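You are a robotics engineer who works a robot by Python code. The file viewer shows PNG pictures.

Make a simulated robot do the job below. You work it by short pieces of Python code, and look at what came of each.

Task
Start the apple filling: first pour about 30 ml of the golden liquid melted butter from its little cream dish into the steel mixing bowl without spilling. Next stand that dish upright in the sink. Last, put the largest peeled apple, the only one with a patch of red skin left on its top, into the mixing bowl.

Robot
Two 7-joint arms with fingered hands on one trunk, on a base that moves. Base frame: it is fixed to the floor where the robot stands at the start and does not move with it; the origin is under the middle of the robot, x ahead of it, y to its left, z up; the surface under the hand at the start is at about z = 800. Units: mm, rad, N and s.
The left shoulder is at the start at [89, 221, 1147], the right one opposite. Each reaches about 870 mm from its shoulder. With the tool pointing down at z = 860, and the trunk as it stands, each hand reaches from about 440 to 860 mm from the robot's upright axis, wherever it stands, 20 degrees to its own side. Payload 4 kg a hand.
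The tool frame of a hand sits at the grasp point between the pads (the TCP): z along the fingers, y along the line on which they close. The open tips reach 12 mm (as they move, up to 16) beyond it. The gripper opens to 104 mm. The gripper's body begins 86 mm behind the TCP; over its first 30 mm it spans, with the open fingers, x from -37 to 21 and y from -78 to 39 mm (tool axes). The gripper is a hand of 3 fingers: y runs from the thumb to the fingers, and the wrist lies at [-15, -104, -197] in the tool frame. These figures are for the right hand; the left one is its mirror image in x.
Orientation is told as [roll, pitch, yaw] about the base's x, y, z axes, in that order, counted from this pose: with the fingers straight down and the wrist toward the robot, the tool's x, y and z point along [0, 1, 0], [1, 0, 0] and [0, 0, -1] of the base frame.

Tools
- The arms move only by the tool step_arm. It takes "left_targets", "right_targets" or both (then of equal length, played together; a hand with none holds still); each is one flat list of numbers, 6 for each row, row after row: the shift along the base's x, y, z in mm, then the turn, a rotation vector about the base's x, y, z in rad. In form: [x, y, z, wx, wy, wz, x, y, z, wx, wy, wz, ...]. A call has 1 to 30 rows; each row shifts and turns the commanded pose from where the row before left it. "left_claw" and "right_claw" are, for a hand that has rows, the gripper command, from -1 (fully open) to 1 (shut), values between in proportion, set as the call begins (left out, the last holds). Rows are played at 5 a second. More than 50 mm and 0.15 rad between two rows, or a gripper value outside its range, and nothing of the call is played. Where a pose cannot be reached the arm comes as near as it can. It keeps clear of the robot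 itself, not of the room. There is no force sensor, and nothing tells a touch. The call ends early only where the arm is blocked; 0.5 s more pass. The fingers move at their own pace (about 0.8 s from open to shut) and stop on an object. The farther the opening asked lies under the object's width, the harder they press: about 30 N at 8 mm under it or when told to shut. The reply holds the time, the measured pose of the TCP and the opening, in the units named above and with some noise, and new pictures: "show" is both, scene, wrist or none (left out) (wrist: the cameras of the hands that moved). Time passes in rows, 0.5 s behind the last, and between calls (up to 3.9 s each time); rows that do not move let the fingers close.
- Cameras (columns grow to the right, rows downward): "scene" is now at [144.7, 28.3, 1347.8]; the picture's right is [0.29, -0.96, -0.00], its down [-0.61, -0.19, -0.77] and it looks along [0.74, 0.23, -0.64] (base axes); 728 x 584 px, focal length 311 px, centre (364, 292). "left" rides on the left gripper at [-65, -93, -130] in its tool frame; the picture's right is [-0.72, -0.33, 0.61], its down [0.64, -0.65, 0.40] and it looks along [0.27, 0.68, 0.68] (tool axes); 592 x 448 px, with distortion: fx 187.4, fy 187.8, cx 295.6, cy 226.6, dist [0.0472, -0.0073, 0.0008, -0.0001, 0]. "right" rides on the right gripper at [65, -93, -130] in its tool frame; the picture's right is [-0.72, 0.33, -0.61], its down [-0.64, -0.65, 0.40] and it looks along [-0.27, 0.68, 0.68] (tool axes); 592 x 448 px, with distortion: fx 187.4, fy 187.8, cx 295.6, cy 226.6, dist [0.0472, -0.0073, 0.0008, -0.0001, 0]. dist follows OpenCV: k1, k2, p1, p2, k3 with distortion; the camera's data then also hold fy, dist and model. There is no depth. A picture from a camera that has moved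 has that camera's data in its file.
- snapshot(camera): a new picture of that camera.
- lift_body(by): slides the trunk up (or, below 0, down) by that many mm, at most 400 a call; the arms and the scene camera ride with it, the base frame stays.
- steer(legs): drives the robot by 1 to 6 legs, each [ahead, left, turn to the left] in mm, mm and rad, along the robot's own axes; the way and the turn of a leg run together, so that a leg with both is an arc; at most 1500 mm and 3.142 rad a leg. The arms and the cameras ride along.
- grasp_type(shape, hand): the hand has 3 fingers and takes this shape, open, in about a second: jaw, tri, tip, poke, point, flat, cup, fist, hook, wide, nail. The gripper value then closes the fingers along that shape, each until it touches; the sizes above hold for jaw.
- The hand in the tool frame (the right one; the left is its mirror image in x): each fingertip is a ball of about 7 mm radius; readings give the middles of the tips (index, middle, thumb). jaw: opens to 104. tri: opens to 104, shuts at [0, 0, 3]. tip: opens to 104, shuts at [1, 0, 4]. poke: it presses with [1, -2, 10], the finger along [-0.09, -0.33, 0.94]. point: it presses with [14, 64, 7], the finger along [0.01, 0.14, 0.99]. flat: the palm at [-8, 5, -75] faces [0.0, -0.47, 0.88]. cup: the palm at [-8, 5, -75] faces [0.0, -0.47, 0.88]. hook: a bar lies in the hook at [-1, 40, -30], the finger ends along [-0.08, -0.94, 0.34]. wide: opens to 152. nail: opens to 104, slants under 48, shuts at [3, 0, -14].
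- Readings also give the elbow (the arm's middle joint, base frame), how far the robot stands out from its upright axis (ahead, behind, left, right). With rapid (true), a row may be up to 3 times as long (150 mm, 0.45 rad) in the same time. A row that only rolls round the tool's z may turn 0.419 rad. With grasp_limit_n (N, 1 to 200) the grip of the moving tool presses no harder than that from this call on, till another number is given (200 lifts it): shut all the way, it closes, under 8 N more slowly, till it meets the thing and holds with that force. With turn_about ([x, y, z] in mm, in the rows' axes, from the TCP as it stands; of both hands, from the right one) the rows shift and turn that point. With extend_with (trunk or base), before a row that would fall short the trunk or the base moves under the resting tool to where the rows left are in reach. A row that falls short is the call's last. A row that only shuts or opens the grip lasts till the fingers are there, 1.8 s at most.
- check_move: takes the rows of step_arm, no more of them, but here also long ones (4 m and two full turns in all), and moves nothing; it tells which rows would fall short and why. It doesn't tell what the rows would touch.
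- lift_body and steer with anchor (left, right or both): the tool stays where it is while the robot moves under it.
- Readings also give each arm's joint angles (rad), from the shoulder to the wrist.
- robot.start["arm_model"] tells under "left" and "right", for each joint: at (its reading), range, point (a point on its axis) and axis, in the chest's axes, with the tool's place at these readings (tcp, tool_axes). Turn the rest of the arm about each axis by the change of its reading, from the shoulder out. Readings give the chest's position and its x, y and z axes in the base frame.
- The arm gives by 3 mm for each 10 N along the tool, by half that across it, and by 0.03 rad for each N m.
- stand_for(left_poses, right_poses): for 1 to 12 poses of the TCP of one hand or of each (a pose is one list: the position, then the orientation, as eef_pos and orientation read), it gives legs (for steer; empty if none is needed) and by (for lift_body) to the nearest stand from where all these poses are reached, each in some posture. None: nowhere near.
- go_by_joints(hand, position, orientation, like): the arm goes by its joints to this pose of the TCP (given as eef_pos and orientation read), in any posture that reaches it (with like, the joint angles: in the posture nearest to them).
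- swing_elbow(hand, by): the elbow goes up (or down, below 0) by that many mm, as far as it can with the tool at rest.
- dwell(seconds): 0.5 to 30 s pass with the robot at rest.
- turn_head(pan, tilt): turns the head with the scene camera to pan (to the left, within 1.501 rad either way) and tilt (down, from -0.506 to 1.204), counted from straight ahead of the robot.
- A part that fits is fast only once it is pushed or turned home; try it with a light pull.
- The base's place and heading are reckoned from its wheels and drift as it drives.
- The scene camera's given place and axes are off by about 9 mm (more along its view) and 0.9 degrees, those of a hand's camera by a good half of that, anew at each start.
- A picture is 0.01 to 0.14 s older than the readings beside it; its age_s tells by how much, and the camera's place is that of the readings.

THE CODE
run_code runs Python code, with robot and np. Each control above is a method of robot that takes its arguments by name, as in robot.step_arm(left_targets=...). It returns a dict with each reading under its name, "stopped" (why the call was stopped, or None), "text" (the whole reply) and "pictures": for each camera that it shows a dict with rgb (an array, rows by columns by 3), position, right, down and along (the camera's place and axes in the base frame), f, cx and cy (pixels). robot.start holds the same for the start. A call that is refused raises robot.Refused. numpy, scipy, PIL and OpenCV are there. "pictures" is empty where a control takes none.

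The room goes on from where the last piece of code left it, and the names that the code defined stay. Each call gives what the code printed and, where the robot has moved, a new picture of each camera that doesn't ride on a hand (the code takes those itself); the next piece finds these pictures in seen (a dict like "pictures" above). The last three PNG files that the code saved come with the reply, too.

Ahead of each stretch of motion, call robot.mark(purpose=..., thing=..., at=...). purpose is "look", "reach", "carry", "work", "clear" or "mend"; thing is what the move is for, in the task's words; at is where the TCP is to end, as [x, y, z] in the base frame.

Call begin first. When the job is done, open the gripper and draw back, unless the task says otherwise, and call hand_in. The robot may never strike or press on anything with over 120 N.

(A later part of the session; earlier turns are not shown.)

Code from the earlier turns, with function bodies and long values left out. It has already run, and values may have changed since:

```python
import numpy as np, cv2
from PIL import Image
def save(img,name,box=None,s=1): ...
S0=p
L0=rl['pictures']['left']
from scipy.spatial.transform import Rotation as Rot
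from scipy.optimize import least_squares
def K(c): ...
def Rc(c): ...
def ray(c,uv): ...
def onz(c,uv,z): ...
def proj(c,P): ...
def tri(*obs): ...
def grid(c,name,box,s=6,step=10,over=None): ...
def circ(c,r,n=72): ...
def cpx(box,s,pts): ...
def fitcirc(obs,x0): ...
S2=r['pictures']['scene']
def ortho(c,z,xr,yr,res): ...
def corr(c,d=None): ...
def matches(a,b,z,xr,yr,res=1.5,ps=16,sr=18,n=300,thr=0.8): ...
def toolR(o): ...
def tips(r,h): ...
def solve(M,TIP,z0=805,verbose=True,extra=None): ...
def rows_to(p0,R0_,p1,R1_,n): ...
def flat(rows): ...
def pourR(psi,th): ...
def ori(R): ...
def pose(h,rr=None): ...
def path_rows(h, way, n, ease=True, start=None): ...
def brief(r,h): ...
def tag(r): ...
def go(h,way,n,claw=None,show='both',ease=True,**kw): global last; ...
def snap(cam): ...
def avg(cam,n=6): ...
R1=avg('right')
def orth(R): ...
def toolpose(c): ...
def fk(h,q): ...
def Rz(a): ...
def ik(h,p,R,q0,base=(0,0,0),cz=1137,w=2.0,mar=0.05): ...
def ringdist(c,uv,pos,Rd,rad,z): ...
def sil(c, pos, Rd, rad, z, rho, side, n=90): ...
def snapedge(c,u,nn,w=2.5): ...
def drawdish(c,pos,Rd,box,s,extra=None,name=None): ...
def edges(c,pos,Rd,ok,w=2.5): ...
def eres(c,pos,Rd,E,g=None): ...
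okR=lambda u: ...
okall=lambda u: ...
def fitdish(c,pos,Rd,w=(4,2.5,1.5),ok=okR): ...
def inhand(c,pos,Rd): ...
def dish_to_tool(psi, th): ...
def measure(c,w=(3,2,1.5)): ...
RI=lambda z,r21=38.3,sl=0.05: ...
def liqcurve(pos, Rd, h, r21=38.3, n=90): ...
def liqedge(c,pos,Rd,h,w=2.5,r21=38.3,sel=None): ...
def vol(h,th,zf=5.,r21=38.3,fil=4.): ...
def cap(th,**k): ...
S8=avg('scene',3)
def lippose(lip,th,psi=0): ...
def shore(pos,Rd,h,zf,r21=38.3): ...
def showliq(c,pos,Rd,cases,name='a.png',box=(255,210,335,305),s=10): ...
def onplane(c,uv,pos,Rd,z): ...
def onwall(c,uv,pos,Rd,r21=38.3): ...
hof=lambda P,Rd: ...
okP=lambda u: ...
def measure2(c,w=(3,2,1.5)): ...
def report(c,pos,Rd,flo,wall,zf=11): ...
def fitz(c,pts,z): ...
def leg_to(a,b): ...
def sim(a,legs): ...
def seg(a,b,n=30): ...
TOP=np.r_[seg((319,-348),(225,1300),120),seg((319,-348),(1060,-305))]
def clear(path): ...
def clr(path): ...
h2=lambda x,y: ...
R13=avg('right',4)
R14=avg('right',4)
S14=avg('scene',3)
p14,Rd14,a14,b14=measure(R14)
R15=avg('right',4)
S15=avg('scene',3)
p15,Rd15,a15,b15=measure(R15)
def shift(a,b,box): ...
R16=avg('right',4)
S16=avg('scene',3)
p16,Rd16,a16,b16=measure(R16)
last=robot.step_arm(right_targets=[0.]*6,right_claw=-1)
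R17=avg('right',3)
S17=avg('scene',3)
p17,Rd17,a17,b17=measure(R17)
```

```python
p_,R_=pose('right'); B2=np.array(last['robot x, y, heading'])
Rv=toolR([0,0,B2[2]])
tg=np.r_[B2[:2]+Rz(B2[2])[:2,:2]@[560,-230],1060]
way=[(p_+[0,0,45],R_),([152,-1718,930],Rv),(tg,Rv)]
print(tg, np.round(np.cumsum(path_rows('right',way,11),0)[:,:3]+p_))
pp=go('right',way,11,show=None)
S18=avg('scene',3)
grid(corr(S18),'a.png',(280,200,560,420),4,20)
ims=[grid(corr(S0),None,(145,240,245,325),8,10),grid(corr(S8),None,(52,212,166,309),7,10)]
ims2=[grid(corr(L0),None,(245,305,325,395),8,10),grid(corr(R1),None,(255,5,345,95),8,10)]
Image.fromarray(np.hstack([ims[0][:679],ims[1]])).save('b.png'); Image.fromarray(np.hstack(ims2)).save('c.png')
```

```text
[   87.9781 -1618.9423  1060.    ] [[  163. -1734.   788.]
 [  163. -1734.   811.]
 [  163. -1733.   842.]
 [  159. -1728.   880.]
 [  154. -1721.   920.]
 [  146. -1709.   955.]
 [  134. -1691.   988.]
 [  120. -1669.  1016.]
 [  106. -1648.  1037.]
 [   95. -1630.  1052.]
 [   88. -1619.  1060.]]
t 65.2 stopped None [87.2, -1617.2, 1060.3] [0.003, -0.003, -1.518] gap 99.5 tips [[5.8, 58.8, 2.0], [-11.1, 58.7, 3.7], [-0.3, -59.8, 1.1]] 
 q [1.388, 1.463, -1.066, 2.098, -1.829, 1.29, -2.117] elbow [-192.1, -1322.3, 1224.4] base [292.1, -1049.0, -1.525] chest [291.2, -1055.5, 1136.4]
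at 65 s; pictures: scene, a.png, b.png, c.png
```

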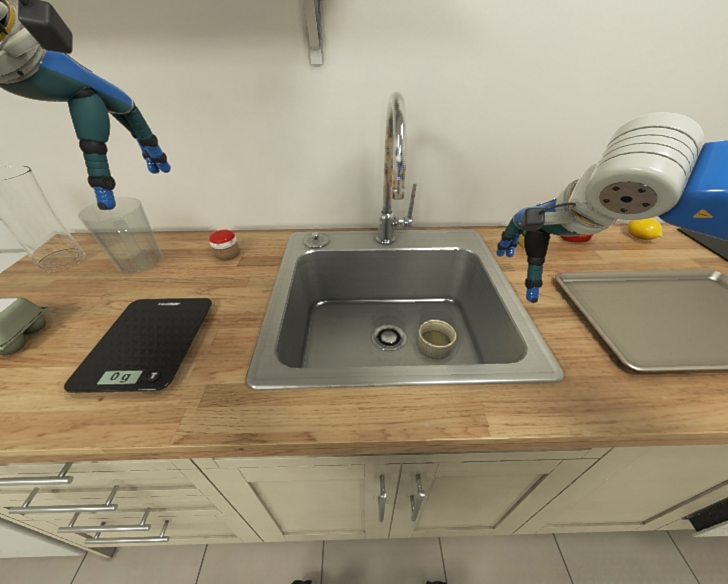

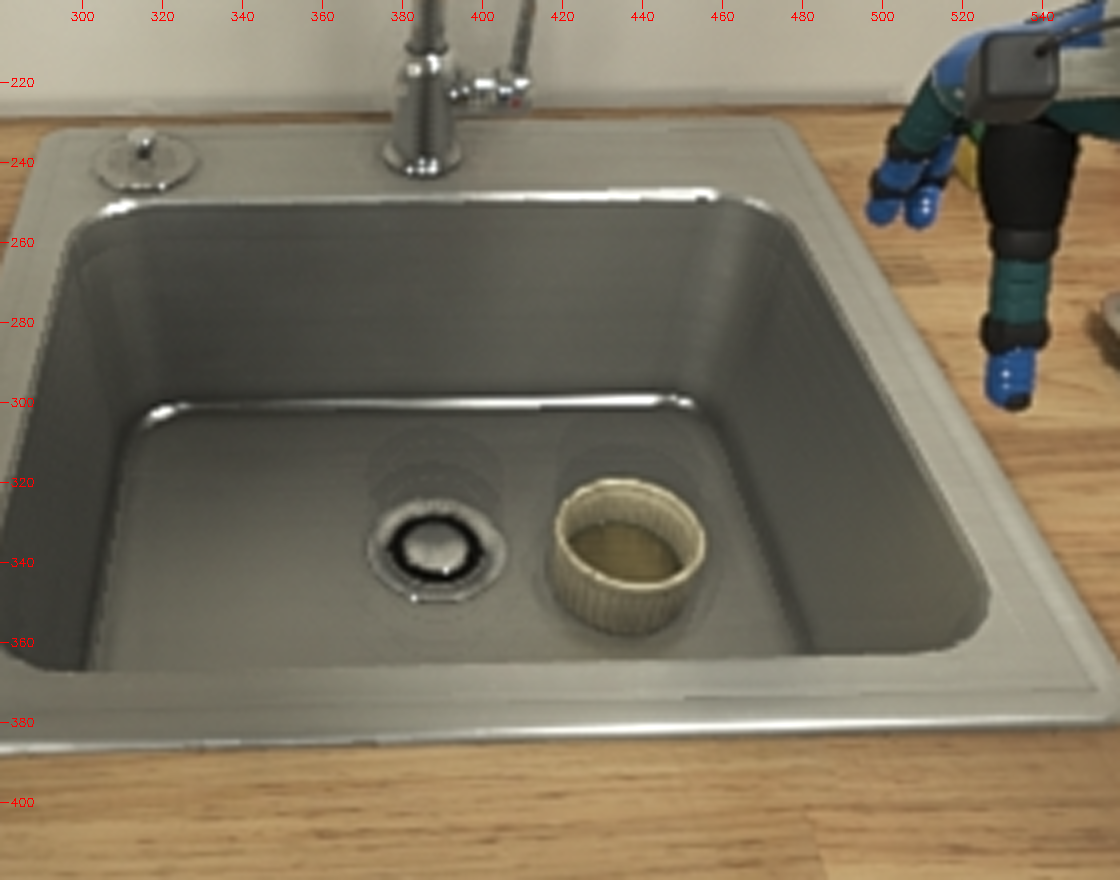

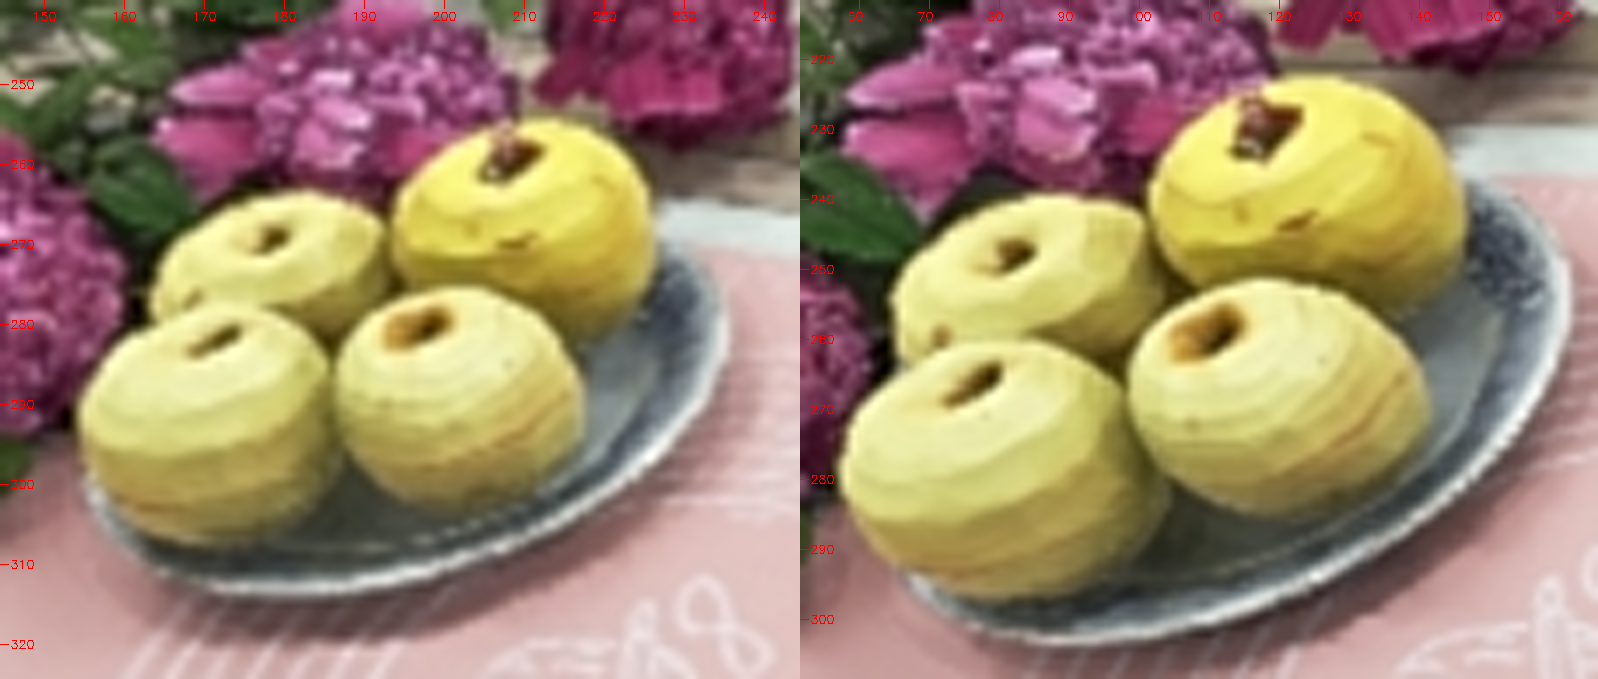

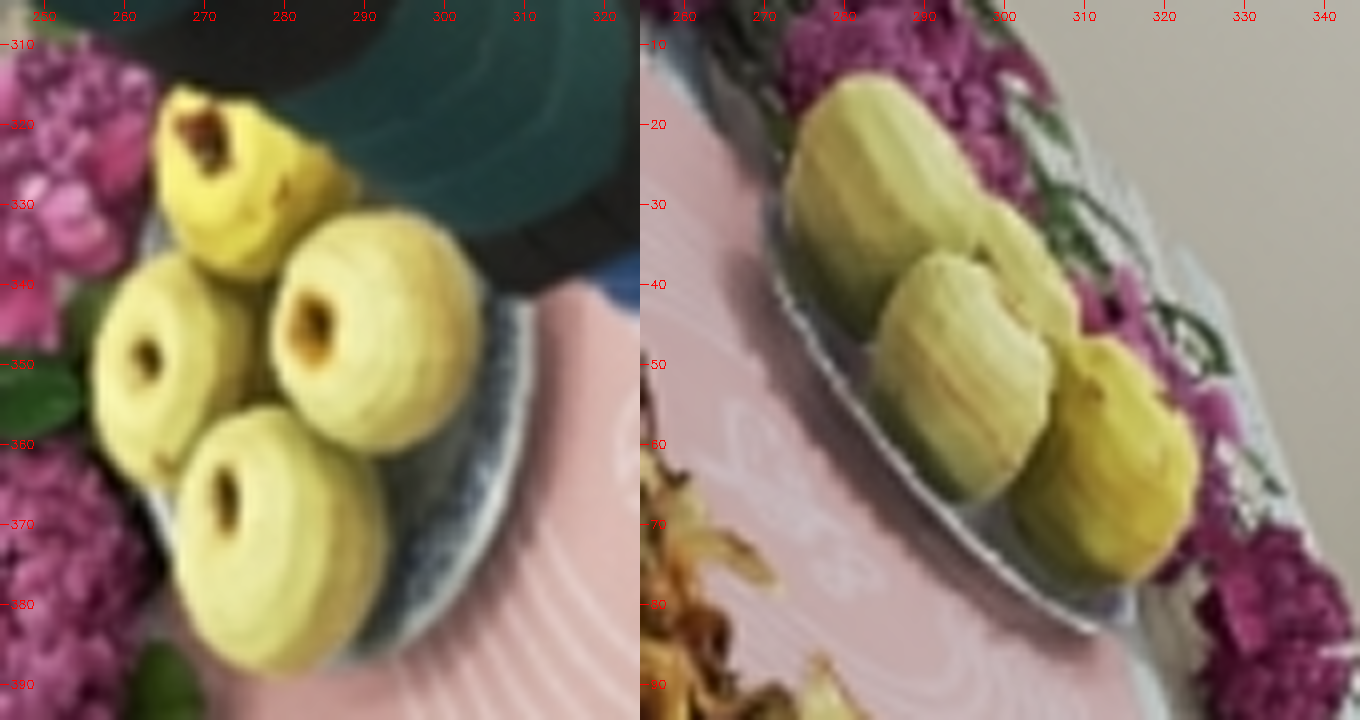

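```python
def fitsph(obs,x0):
    def res(x):
        out=[]
        for c,pts in obs:
            v=ray(c,pts); d=x[:3]-c['position']; out+=list(np.linalg.norm(np.cross(v,d),axis=1)-x[3])
        return np.array(out)
    s=least_squares(res,x0); return s.x.round(1),s.fun.std().round(1)
o=lambda pts,dx:[(x-dx,y) for x,y in pts]
cS0,cS8,cL0,cR1=corr(S0),corr(S8),corr(L0),corr(R1)
sS0=lambda p:cpx((145,240),8,p); sS8=lambda p:cpx((52,212),7,o(p,800)); sL=lambda p:cpx((245,305),8,p); sR=lambda p:cpx((255,5),8,o(p,640))
AP={}
AP['T']=fitsph([(cS0,sS0([(392,230),(410,180),(470,135),(550,119),(620,150),(655,225),(640,295),(595,335)])),(cS8,sS8([(1148,205),(1200,130),(1320,75),(1410,115),(1466,205),(1445,275),(1400,315)])),(cL0,sL([(157,150),(165,210),(205,268),(245,281),(172,95)])),(cR1,sR([(1110,336),(1170,395),(1199,470),(1175,550),(1125,583),(1050,560),(1012,510)]))],[680,600,850,42])
AP['B']=fitsph([(cS0,sS0([(335,400),(370,320),(460,286),(545,320),(584,410),(550,485),(470,512),(380,480)])),(cS8,sS8([(1128,390),(1170,315),(1275,279),(1380,320),(1428,410),(1380,490),(1280,517),(1180,480)])),(cL0,sL([(272,330),(300,245),(375,210),(450,245),(480,330),(445,420),(375,453),(300,415)])),(cR1,sR([(872,380),(900,290),(945,252),(1052,370),(1025,465),(965,503),(900,460)]))],[600,560,850,38])
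AP['A']=fitsph([(cS0,sS0([(150,300),(190,235),(300,192),(375,210)])),(cS8,sS8([(893,320),(930,245),(1050,195),(1135,215)])),(cL0,sL([(92,380),(115,300),(170,255),(110,455),(155,488)])),(cR1,sR([(995,198),(1050,255),(1080,320)]))],[640,660,850,38])
AP['C']=fitsph([(cS0,sS0([(79,430),(130,335),(235,304),(310,335),(300,515),(210,547),(115,515)])),(cS8,sS8([(840,480),(890,375),(1010,339),(1100,375),(1165,500),(1100,580),(990,598),(880,560)])),(cL0,sL([(170,540),(200,450),(275,407),(385,530),(350,640),(275,675),(200,635)])),(cR1,sR([(785,200),(810,110),(865,72),(930,120),(810,295),(860,340)]))],[560,640,850,38])
for k,v in AP.items():
    d=v[0][:3]-AP['T'][0][:3]; print(k,v,round(np.linalg.norm(d),1),round(np.degrees(np.arctan2(d[1],d[0]))))
print('flower1',tri((cS0,(188,253)),(cL0,(251,321)),(cS8,(88,221))),'flower2',tri((cS0,(228,245)),(cR1,(334,85)),(cS8,(141,204))))
print('plate',onz(cS8,[(162,255),(143,287),(100,303),(60,291)],822).round(0))
print('left leg',onz(cS8,[(50,470),(35,472)],0).round(0))
```

```text
T (array([672.5, 639.6, 848.1,  39.6]), np.float64(1.9)) 0.0 0
B (array([599.3, 610.9, 842. ,  35.5]), np.float64(1.1)) 78.9 -159
A (array([625.6, 701.9, 835. ,  40.2]), np.float64(1.6)) 79.1 127
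C (array([561.7, 671.5, 845.4,  36.5]), np.float64(1.7)) 115.3 164
flower1 (array([741.8, 777.1, 831. ]), [array([ 1.2, -0.3]), array([-2.1,  3. ]), array([4.6, 0.2])]) flower2 (array([805. , 681.7, 839.2]), [array([ 0.1, -0.4]), array([-0.1,  0. ]), array([-0. ,  0.4])])
plate [[660. 561. 822.]
 [569. 557. 822.]
 [521. 623. 822.]
 [541. 725. 822.]]
left leg [[ 246. 1255.    0.]
 [ 233. 1307.    0.]]
at 65 s; pictures: none, as the robot has not moved
```

```python
def tR_(psi,roll=0,pitch=0):
    # roll: wrist leans to tool +x ; pitch: wrist leans to tool -y (fingers point outward)
    return toolR([0,0,np.radians(psi)])@Rot.from_rotvec([-np.radians(pitch),0,0]).as_matrix()@Rot.from_rotvec([0,-np.radians(roll),0]).as_matrix()
print(tR_(0,0,10)[:,2],tR_(0,10,0)[:,2])
q0=np.array(last['right_joint angles'])
for base in [(80,200,0.5),(75,240,0.45),(75,250,0.3),(70,290,0.35),(70,330,0.5),(50,420,0.5)]:
    out=[]
    for psi,roll,pitch in ((72,0,0),(72,12,0),(72,10,8)):
        qq=q0.copy(); es=[]
        for z in (960,850):
            qq,e,pts=ik('right',[672,640,z],tR_(psi,roll,pitch),qq,base); es.append(round(e))
        out.append((es,qq.round(2)[[1,3,6]].tolist()))
    qq=q0.copy(); es=[]
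    for z in (960,842):
        qq,e,pts=ik('right',[940,-175,z],tR_(-20,0,8),qq,base); es.append(round(e))
    print(base,out,'| bowl',es,qq.round(2)[[1,3,6]].tolist())
```

```text
[ 0.1736  0.     -0.9848] [ 0.     -0.1736 -0.9848]
(80, 200, 0.5) [([20, 22], [0.27, 0.82, -2.95]), ([2, 0], [0.17, 0.73, -2.95]), ([0, 0], [0.28, 0.92, -2.82])] | bowl [0, 0] [1.45, 0.97, -2.19]
(75, 240, 0.45) [([18, 19], [0.32, 0.93, -2.95]), ([0, 0], [0.25, 0.9, -2.93]), ([0, 0], [0.34, 1.05, -2.8])] | bowl [0, 0] [1.34, 0.75, -2.48]
(75, 250, 0.3) [([36, 37], [0.14, 0.85, -2.95]), ([16, 13], [0.05, 0.77, -2.95]), ([1, 0], [0.11, 0.82, -2.95])] | bowl [0, 0] [1.04, 0.47, -2.7]
(70, 290, 0.35) [([22, 22], [0.32, 1.02, -2.95]), ([0, 0], [0.27, 1.0, -2.91]), ([0, 0], [0.34, 1.12, -2.85])] | bowl [0, 7] [1.07, 0.31, -2.95]
(70, 330, 0.5) [([0, 0], [0.66, 1.3, -2.95]), ([0, 0], [0.64, 1.4, -2.76]), ([0, 0], [0.71, 1.49, -2.66])] | bowl [12, 18] [1.32, 0.46, -2.95]
(50, 420, 0.5) [([10, 4], [0.93, 1.52, -2.95]), ([0, 0], [0.9, 1.62, -2.82]), ([0, 0], [0.95, 1.68, -2.75])] | bowl [69, 76] [1.35, 0.43, -2.95]
at 65 s; pictures: none, as the robot has not moved
```

```python
B2=np.array(last['robot x, y, heading'])
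W=[B2,np.array([-190,-500,-0.85]),np.array([-120,150,0.4])]
legs=[leg_to(W[i],W[i+1]) for i in range(2)]; P=sim(B2,legs); m=clr(P)
hand=np.array([p[:2]+Rz(p[2])[:2,:2]@[630,-230] for p in P])
cn=np.concatenate([p[:2]+np.array([[308,246],[308,-246],[-308,246],[-308,-246]])@Rz(p[2])[:2,:2].T for p in P])
print(np.round(legs,2).tolist(),m.min(),clear(P)[2],'spout',np.hypot(*(hand-[274,-1744]).T).min(),'cab',(cn[:,1]-(-1425+(cn[:,0]-280)*0.06)).min())
for mid in [(-190,-500,-0.85),(-230,-500,-0.85),(-230,-400,-0.6),(-220,-350,-0.5),(-200,-300,-0.3)]:
    for end in [(-120,150,0.4),(-150,180,0.4)]:
        W=[B2,np.array(mid),np.array(end)]; lg=[leg_to(W[i],W[i+1]) for i in range(2)]; P=sim(B2,lg); m=clr(P); print(mid,end,round(m[:51].min()),round(m[50:].min()),clear(P)[2])
```

```text
[[-702.72, -246.45, 0.68], [-82.02, 693.51, 1.25]] 52.666601881719735 -578 spout 190.9491581400999 cab 63.26834217959936
(-190, -500, -0.85) (-120, 150, 0.4) 131 53 -578
(-190, -500, -0.85) (-150, 180, 0.4) 131 58 -578
(-230, -500, -0.85) (-120, 150, 0.4) 140 79 -618
(-230, -500, -0.85) (-150, 180, 0.4) 140 86 -618
(-230, -400, -0.6) (-120, 150, 0.4) 98 118 -623
(-230, -400, -0.6) (-150, 180, 0.4) 98 141 -623
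(-220, -350, -0.5) (-120, 150, 0.4) 78 125 -608
(-220, -350, -0.5) (-150, 180, 0.4) 78 148 -608
(-200, -300, -0.3) (-120, 150, 0.4) 20 131 -567
(-200, -300, -0.3) (-150, 180, 0.4) 20 152 -567
at 65 s; pictures: none, as the robot has not moved
```

```python
W=[B2,np.array([-215,-440,-0.7]),np.array([-150,180,0.45])]
legs=[leg_to(W[i],W[i+1]) for i in range(2)]; P=sim(B2,legs); m=clr(P); print(np.round(legs,2).tolist(),m.min(),clear(P)[2])
assert m.min()>90
robot.mark(purpose='reach',thing='largest peeled apple',at=[672,640,850])
last=robot.steer(legs=legs); brief(last,'right')
S19=avg('scene',3)
ov=[(circ((948,-179,898),120),(255,0,0)),(circ(AP['T'][0][:3],40),(255,0,0)),(np.c_[TOP,np.full(len(TOP),800)],(255,0,0))]
grid(corr(S19),'a.png',(0,0,728,584),2,50,ov);
```

```text
[[-792.8, -190.7, 0.82], [-13.54, 658.98, 1.15]] 111.57431719547313 -609
t 72.7 stopped None [440.6, 218.4, 1061.7] [-0.004, 0.001, 0.476] gap 99.6 tips [[5.8, 58.8, 2.0], [-11.1, 58.7, 3.7], [-0.3, -59.8, 1.1]] 
 q [1.384, 1.47, -1.066, 2.096, -1.826, 1.285, -2.122] elbow [284.9, -160.1, 1223.7] base [-154.6, 171.0, 0.471] chest [-156.2, 179.5, 1136.4]
at 73 s; pictures: scene, a.png
```

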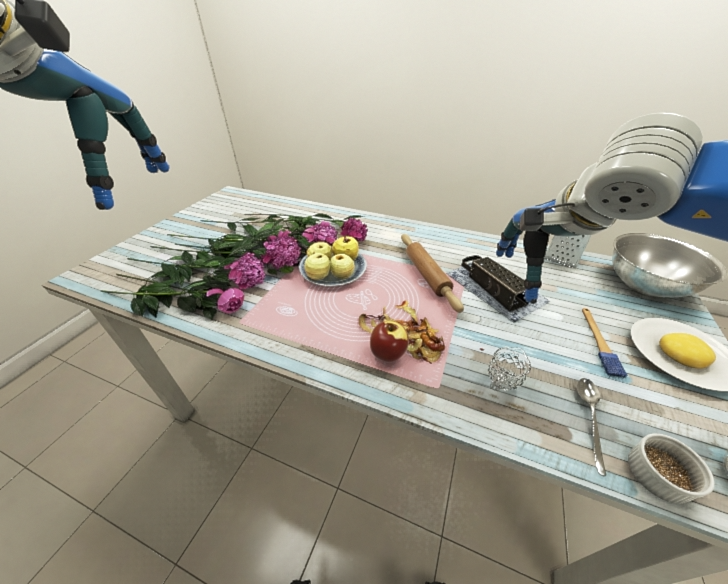

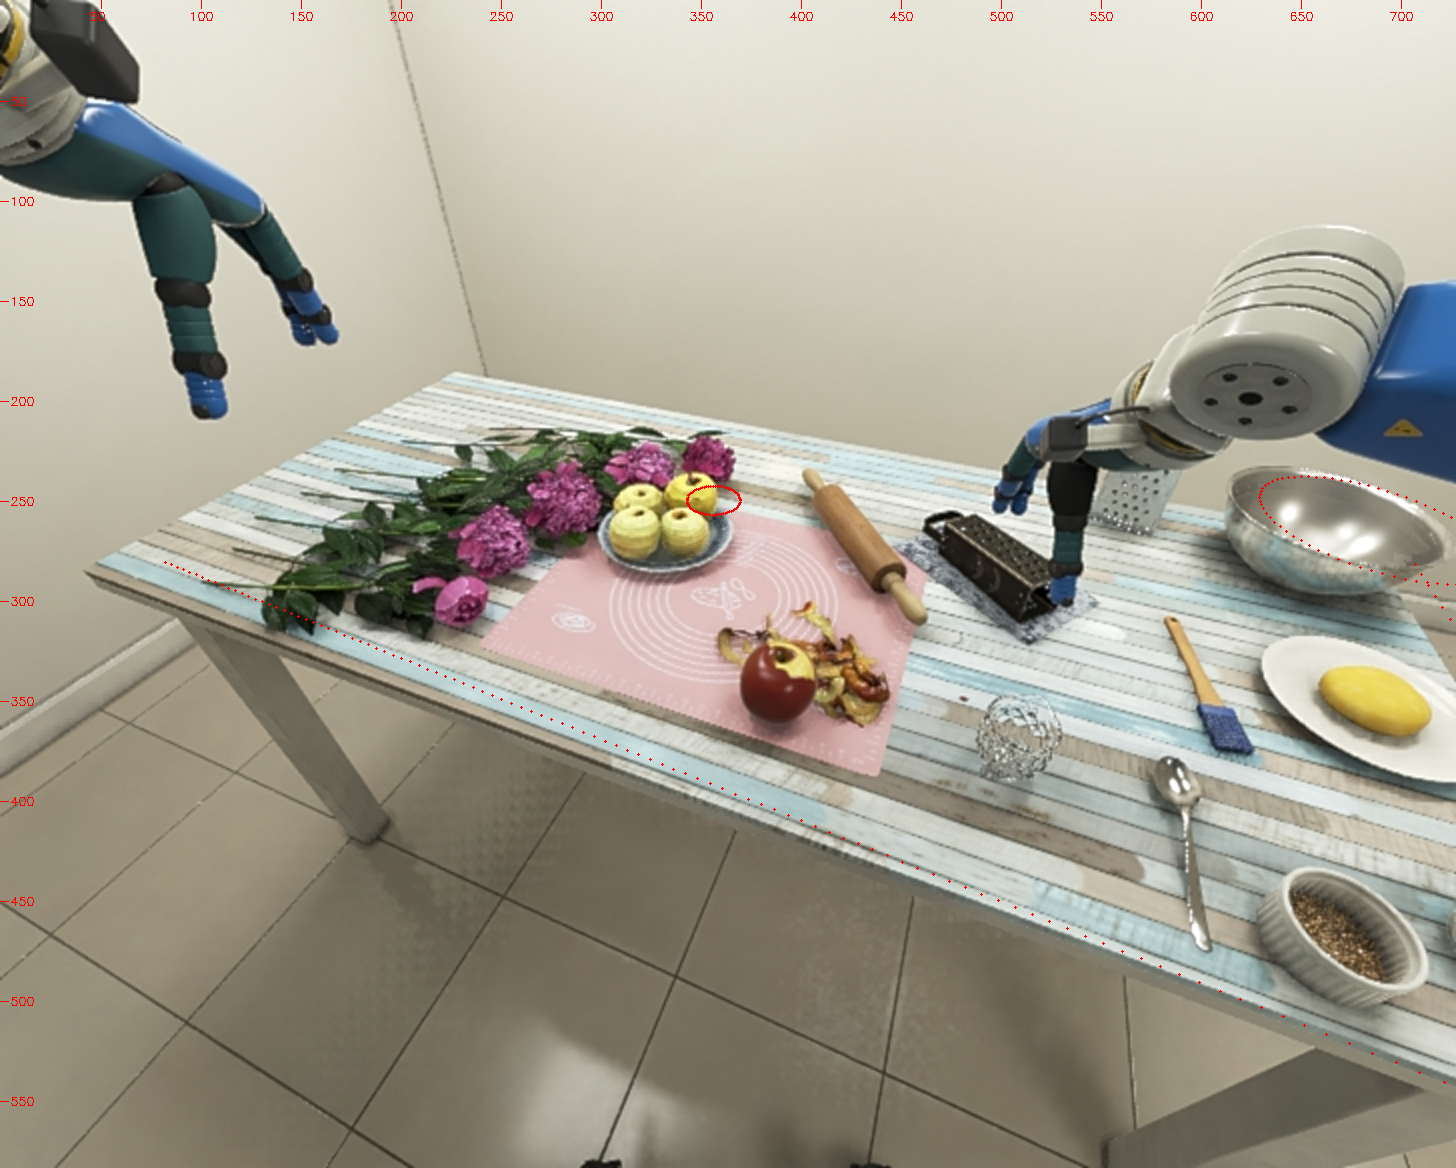

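```python
def register(c,T0=(0,0,0),refs=(S0,S2),sr=28):
    T=np.array(T0,float)
    for sr_ in (sr,6):
        # express camera in start frame
        cc=dict(c); Ri=Rz(-T[2]); cc['position']=Ri@(c['position']-[T[0],T[1],0])
        for k in('right','down','along'): cc[k]=Ri@c[k]
        A=[];Bp=[]
        for ref in refs:
            for u,v in matches(ref,cc,800.2,(250,1060),(-380,850),res=2,ps=14,sr=sr_,n=300,thr=.75):
                A.append(onz(corr(ref),u,800.2)[:2]); Bp.append(onz(corr(c),v,800.2)[:2])
        A=np.array(A);Bp=np.array(Bp)
        s=least_squares(lambda x:(A@Rz(x[2])[:2,:2].T+x[:2]-Bp).ravel(),T,loss='cauchy',f_scale=2,x_scale=[1,1,.002]); T=s.x
        print(len(A),T.round(4),np.median(abs(s.fun)).round(2))
    return T
TT=register(S19)
def cur(p,T=None):
    T=TT if T is None else T; p=np.array(p,float); return p@Rz(T[2]).T+[T[0],T[1],0]
B3=np.array(last['robot x, y, heading'])
goal=np.r_[cur([74,235,0])[:2],0.5+TT[2]]
print(goal,leg_to(B3,goal))
ov=[(cur(circ((948,-179,898),120)),(255,0,0)),(cur(circ(AP['T'][0][:3],40)),(255,0,0)),(cur(np.c_[TOP,np.full(len(TOP),800)]),(255,0,0))]
grid(corr(S19),'a.png',(0,0,728,584),2,50,ov);
```

```text
359 [ 5.5036 12.6741  0.0233] 2.39
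304 [ 5.3474 13.3372  0.023 ] 1.76
[ 73.9298 249.975    0.523 ] [238.56346389223629, -39.541705460962454, 0.05197273008123526]
at 73 s; pictures: a.png
```

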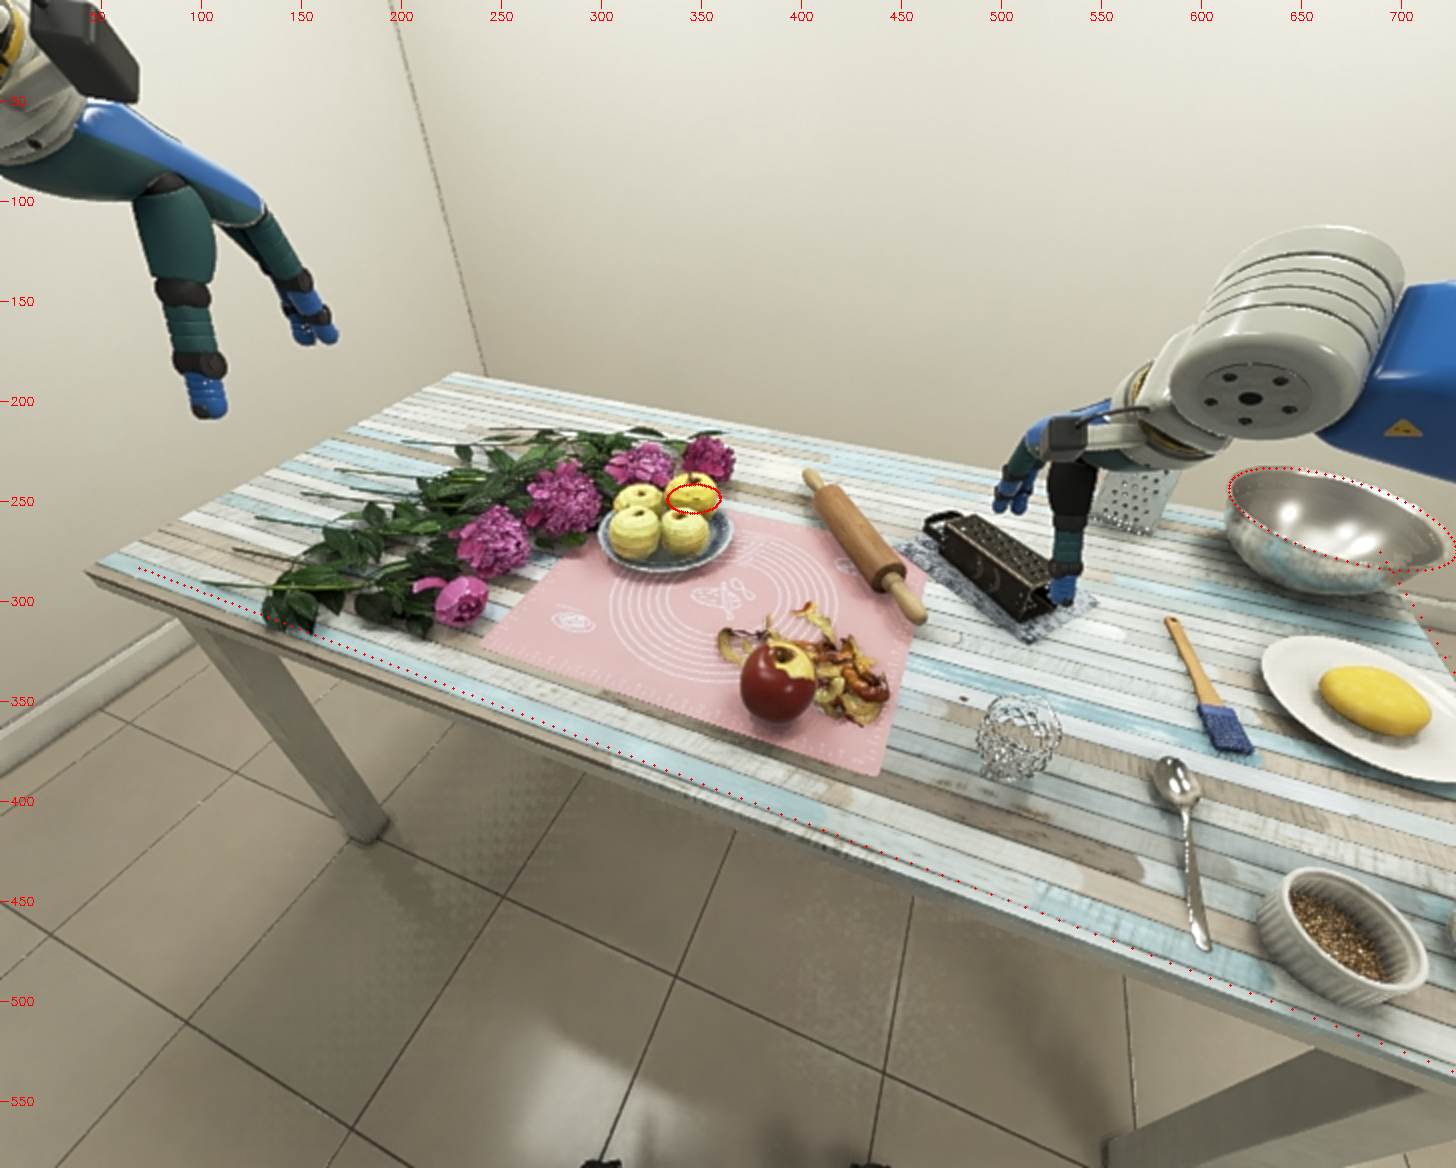

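```python
def truebase(r):
    ax=r['chest axes'][0]; h=np.arctan2(ax[1],ax[0]); c=np.array(r['chest position'])
    return np.array([c[0]-2.5*np.cos(h),c[1]-2.5*np.sin(h),h])
B3=truebase(last); goal=np.r_[cur([72,232,0])[:2],0.5+TT[2]]; l=leg_to(B3,goal); print(B3,l)
last=robot.steer(legs=[l]); brief(last,'right')
S20=avg('scene',4); R20=avg('right',3); L20=avg('left',3)
TT=register(S20,TT,sr=12); print(truebase(last))
ov=[(cur(circ(AP[k][0][:3],AP[k][0][3])),(255,0,0)) for k in AP]
u=proj(corr(S20),cur(AP['T'][0][:3]))[0].astype(int); print(u)
grid(corr(S20),'a.png',(u[0]-75,u[1]-45,u[0]+55,u[1]+70),8,10,ov)
grid(corr(R20),'b.png',(0,0,592,448),2,50,ov); grid(corr(L20),'c.png',(0,0,592,448),2,50,ov);
```

```text
[-158.4256  178.3613    0.4729] [235.21807892176318, -49.8174995422968, 0.050068196644519614]
t 75.2 stopped None [668.5, 316.4, 1059.3] [0.003, 0.0, 0.529] gap 99.6 tips [[5.8, 58.8, 2.0], [-11.1, 58.7, 3.7], [-0.3, -59.8, 1.1]] 
 q [1.388, 1.463, -1.066, 2.096, -1.827, 1.29, -2.119] elbow [530.2, -66.8, 1224.3] base [73.4, 240.2, 0.531] chest [76.1, 241.3, 1136.1]
386 [3.154  7.7016 0.0298] 1.66
322 [3.14   7.8751 0.0298] 1.38
[ 73.9391 240.0428   0.5269]
[336 301]
at 75 s; pictures: scene, a.png, b.png, c.png
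```

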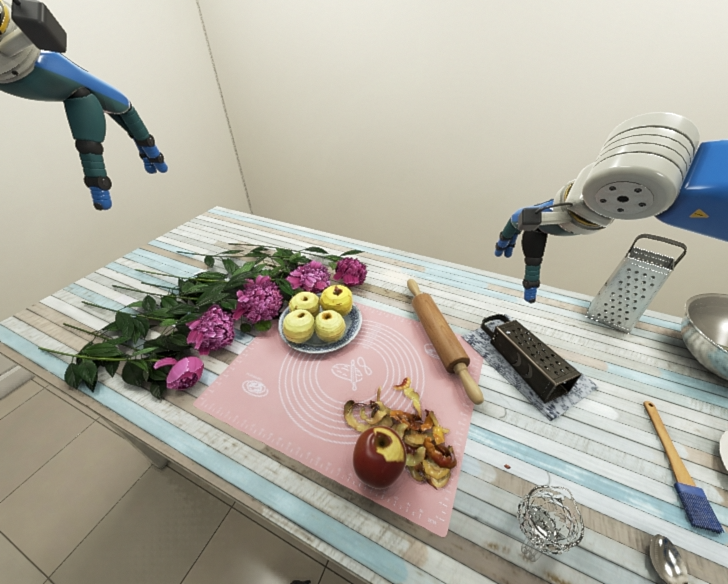

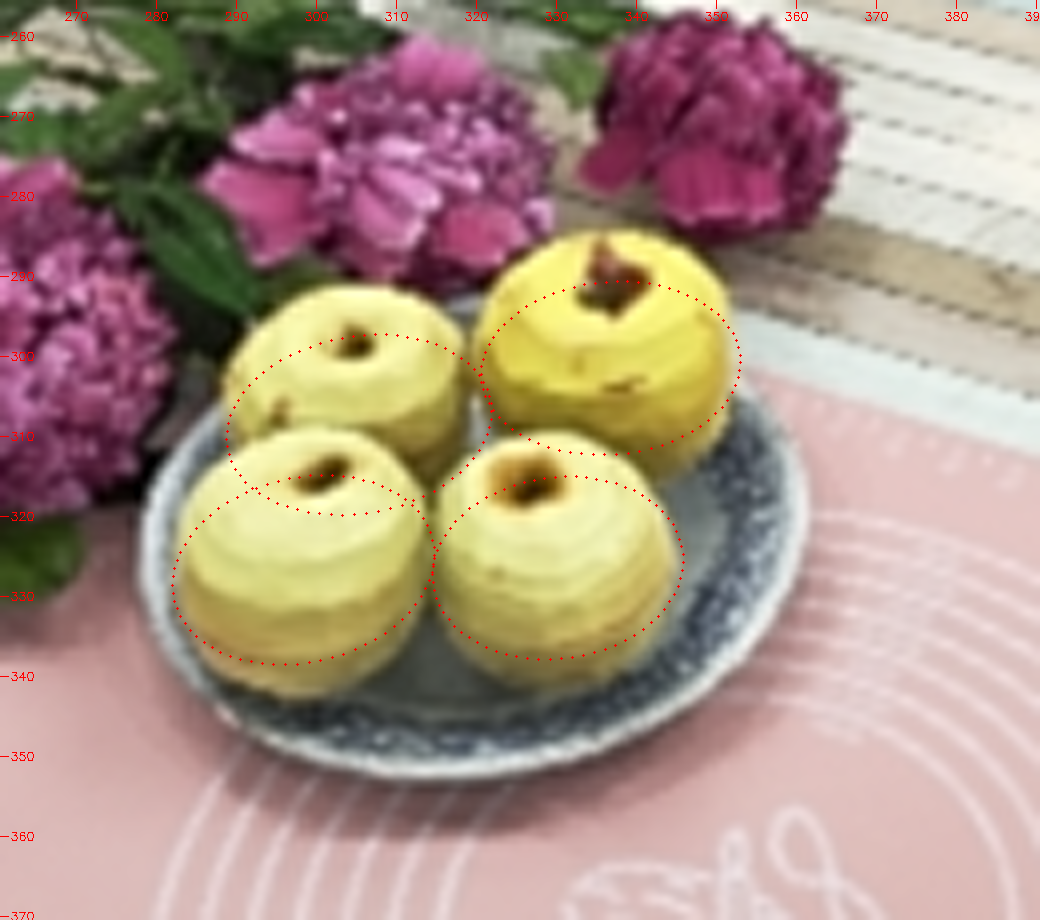

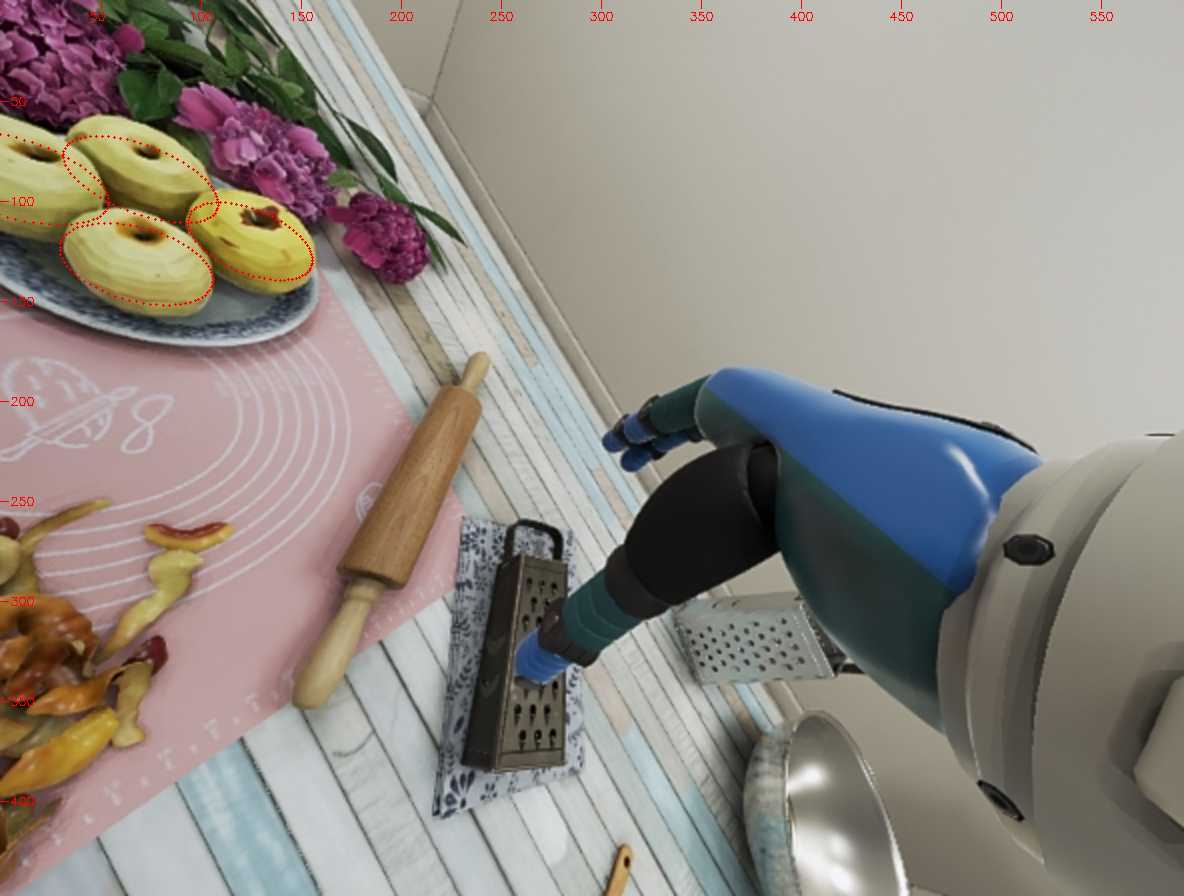

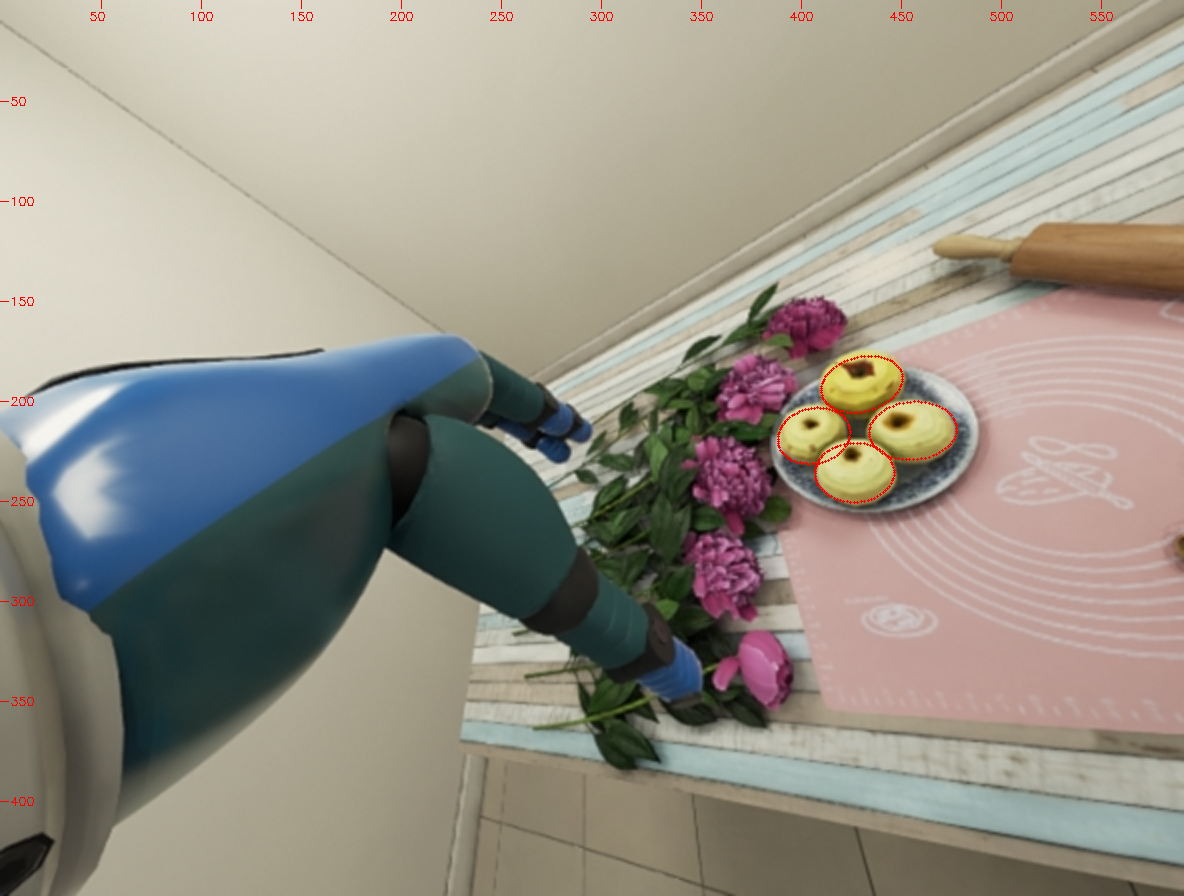

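```python
cS,cR,cL=corr(S20),corr(R20),corr(L20)
tS=cpx((261,256),8,[(472,345),(495,280),(550,240),(610,229),(675,245),(720,290),(735,360),(722,430),(670,480),(485,410)])
tR=np.array([(193,215),(210,194),(240,189),(280,202),(305,228),(316,262),(303,286),(275,295),(240,286),(208,255)])/2-.25
tL=np.array([(820,385),(835,361),(865,350),(892,358),(905,378),(893,402),(865,414),(835,412)])/2-.25
def fitell(obs,x0):
    def res(x):
        out=[]; S=np.array([1,1,x[3]/x[4]])
        for c,pts in obs:
            v=ray(c,pts)*S; v/=np.linalg.norm(v,axis=1)[:,None]; d=(x[:3]-c['position'])*S; out+=list(np.linalg.norm(np.cross(v,d),axis=1)-x[3])
        return np.r_[out,(x[4]/x[3]-.9)*10]
    s=least_squares(res,x0); return s.x.round(1),s.fun.std().round(1)
A0=cur(AP['T'][0][:3]); print(A0)
E=fitell([(cS,tS),(cR,tR),(cL,tL)],np.r_[A0,40,37]); print(E)
AC=E[0][:3]; BWc=cur([948,-179,898]); print(BWc)
PSI=74+np.degrees(TT[2])
for psi,roll,pitch in ((PSI,10,5),(PSI-3,10,6),(PSI-3,12,8)):
    Ra=tR_(psi,roll,pitch)
    way=[(AC+[-10,-50,130],Ra),(AC-Ra[:,2]*70,Ra)]
    rows=path_rows('right',way,11)+path_rows('right',[(AC,Ra)],3,start=way[-1])
    print(psi,roll,pitch,robot.check_move(right_targets=flat(rows))['text'])
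    qq=np.array(last['right_joint angles'])
    for p_,R_ in way+[(AC,Ra)]:
        qq,e,pts=ik('right',p_,R_,qq,truebase(last)); print(' ',round(e),qq.round(2),pts[3].round())
for psi in (-25,-15):
    Rb=tR_(psi,5,6)
    way=[(np.r_[BWc[:2]-[5,0],990],Rb)]
    rows=path_rows('right',way,11)+path_rows('right',[(np.r_[BWc[:2]-[5,0],840],Rb)],5,start=way[-1])
    print(psi,robot.check_move(right_targets=flat(rows))['text'])
```

```text
[656.308  667.2051 848.1   ]
(array([658.5, 668.4, 845.8,  40.3,  41.8]), np.float64(1.8))
[ 956.0471 -142.8336  898.    ]
75.70534594130645 10 5 every row is in reach
right fingertips at the last pose, as now bent (base frame): [[667.0, 728.0, 849.0], [684.0, 724.0, 850.0], [644.0, 611.0, 840.0]]
  0 [ 1.48  0.62 -1.25  1.38 -1.95  0.92 -2.81] [ 570.  186. 1160.]
  0 [ 1.44  0.43 -1.3   1.15 -2.    0.82 -2.84] [ 549.  236. 1127.]
  0 [ 1.35  0.35 -1.34  1.   -2.02  0.7  -2.9 ] [ 537.  248. 1090.]
72.70534594130645 10 6 every row is in reach
right fingertips at the last pose, as now bent (base frame): [[670.0, 727.0, 849.0], [687.0, 722.0, 850.0], [641.0, 612.0, 839.0]]
  0 [ 1.48  0.63 -1.27  1.41 -2.    0.92 -2.71] [ 570.  185. 1162.]
  0 [ 1.44  0.44 -1.32  1.18 -2.07  0.83 -2.73] [ 550.  234. 1128.]
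  0 [ 1.36  0.36 -1.36  1.03 -2.1   0.7  -2.78] [ 538.  246. 1092.]
72.70534594130645 12 8 every row is in reach
right fingertips at the last pose, as now bent (base frame): [[670.0, 727.0, 851.0], [687.0, 722.0, 853.0], [641.0, 612.0, 837.0]]
  0 [ 1.48  0.64 -1.29  1.45 -2.08  0.9  -2.65] [ 572.  180. 1162.]
  0 [ 1.44  0.46 -1.34  1.25 -2.16  0.82 -2.64] [ 553.  228. 1128.]
  0 [ 1.35  0.37 -1.38  1.08 -2.2   0.69 -2.68] [ 541.  241. 1091.]
-25 every row is in reach
right fingertips at the last pose, as now bent (base frame): [[1007.0, -162.0, 844.0], [999.0, -177.0, 844.0], [897.0, -117.0, 833.0]]
-15 every row is in reach
right fingertips at the last pose, as now bent (base frame): [[1009.0, -152.0, 844.0], [1005.0, -168.0, 844.0], [893.0, -127.0, 833.0]]
at 75 s; pictures: scene
```

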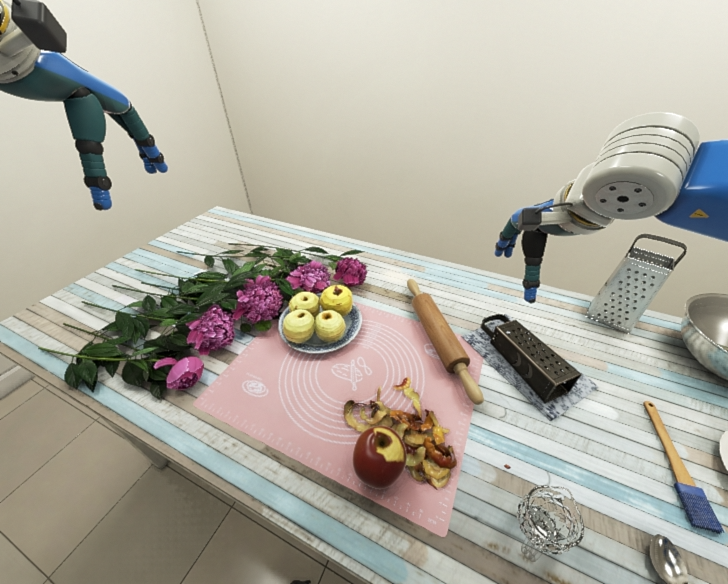

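```python
Ra=tR_(74,10,4)
way=[(AC+[-8,-70,125],Ra),(AC-Ra[:,2]*70,Ra)]
t=robot.check_move(right_targets=flat(path_rows('right',way,12)+path_rows('right',[(AC+Ra[:,2]*5,Ra)],3,start=way[-1])))['text']; print(t); assert t.startswith('every')
robot.mark(purpose='reach',thing='largest peeled apple',at=[float(v) for v in AC])
pp=go('right',way,12,claw=-1,show=None)
R21=avg('right',4); S21=avg('scene',3); L21=avg('left',3)
def sphsil(c,P,r):
    d=P-c['position']; n=np.linalg.norm(d); d=d/n; a=np.cross(d,[0,0,1.]); a/=np.linalg.norm(a); b=np.cross(d,a); t=np.linspace(0,6.283,60)
    return P-d*r*r/n+r*np.sqrt(1-(r/n)**2)*(np.cos(t)[:,None]*a+np.sin(t)[:,None]*b)
grid(corr(R21),'a.png',(140,170,360,370),5,20,[(sphsil(corr(R21),AC,40.5),(255,0,0))])
grid(corr(S21),'b.png',(261,220,411,370),7,10,[(sphsil(corr(S21),AC,40.5),(255,0,0)),(tips(last,'right'),(255,0,0))]);
```

```text
every row is in reach
right fingertips at the last pose, as now bent (base frame): [[670.0, 727.0, 843.0], [686.0, 723.0, 844.0], [643.0, 612.0, 836.0]]
t 78.2 stopped None [645.5, 668.7, 914.8] [-0.178, -0.064, 1.291] gap 99.6 tips [[5.8, 58.8, 2.0], [-11.1, 58.7, 3.7], [-0.3, -59.8, 1.1]] 
 q [1.447, 0.421, -1.283, 1.15, -2.026, 0.871, -2.805] elbow [551.5, 240.3, 1125.6] base [73.4, 240.2, 0.531] chest [76.3, 242.1, 1136.8]
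at 78 s; pictures: scene, a.png, b.png
```

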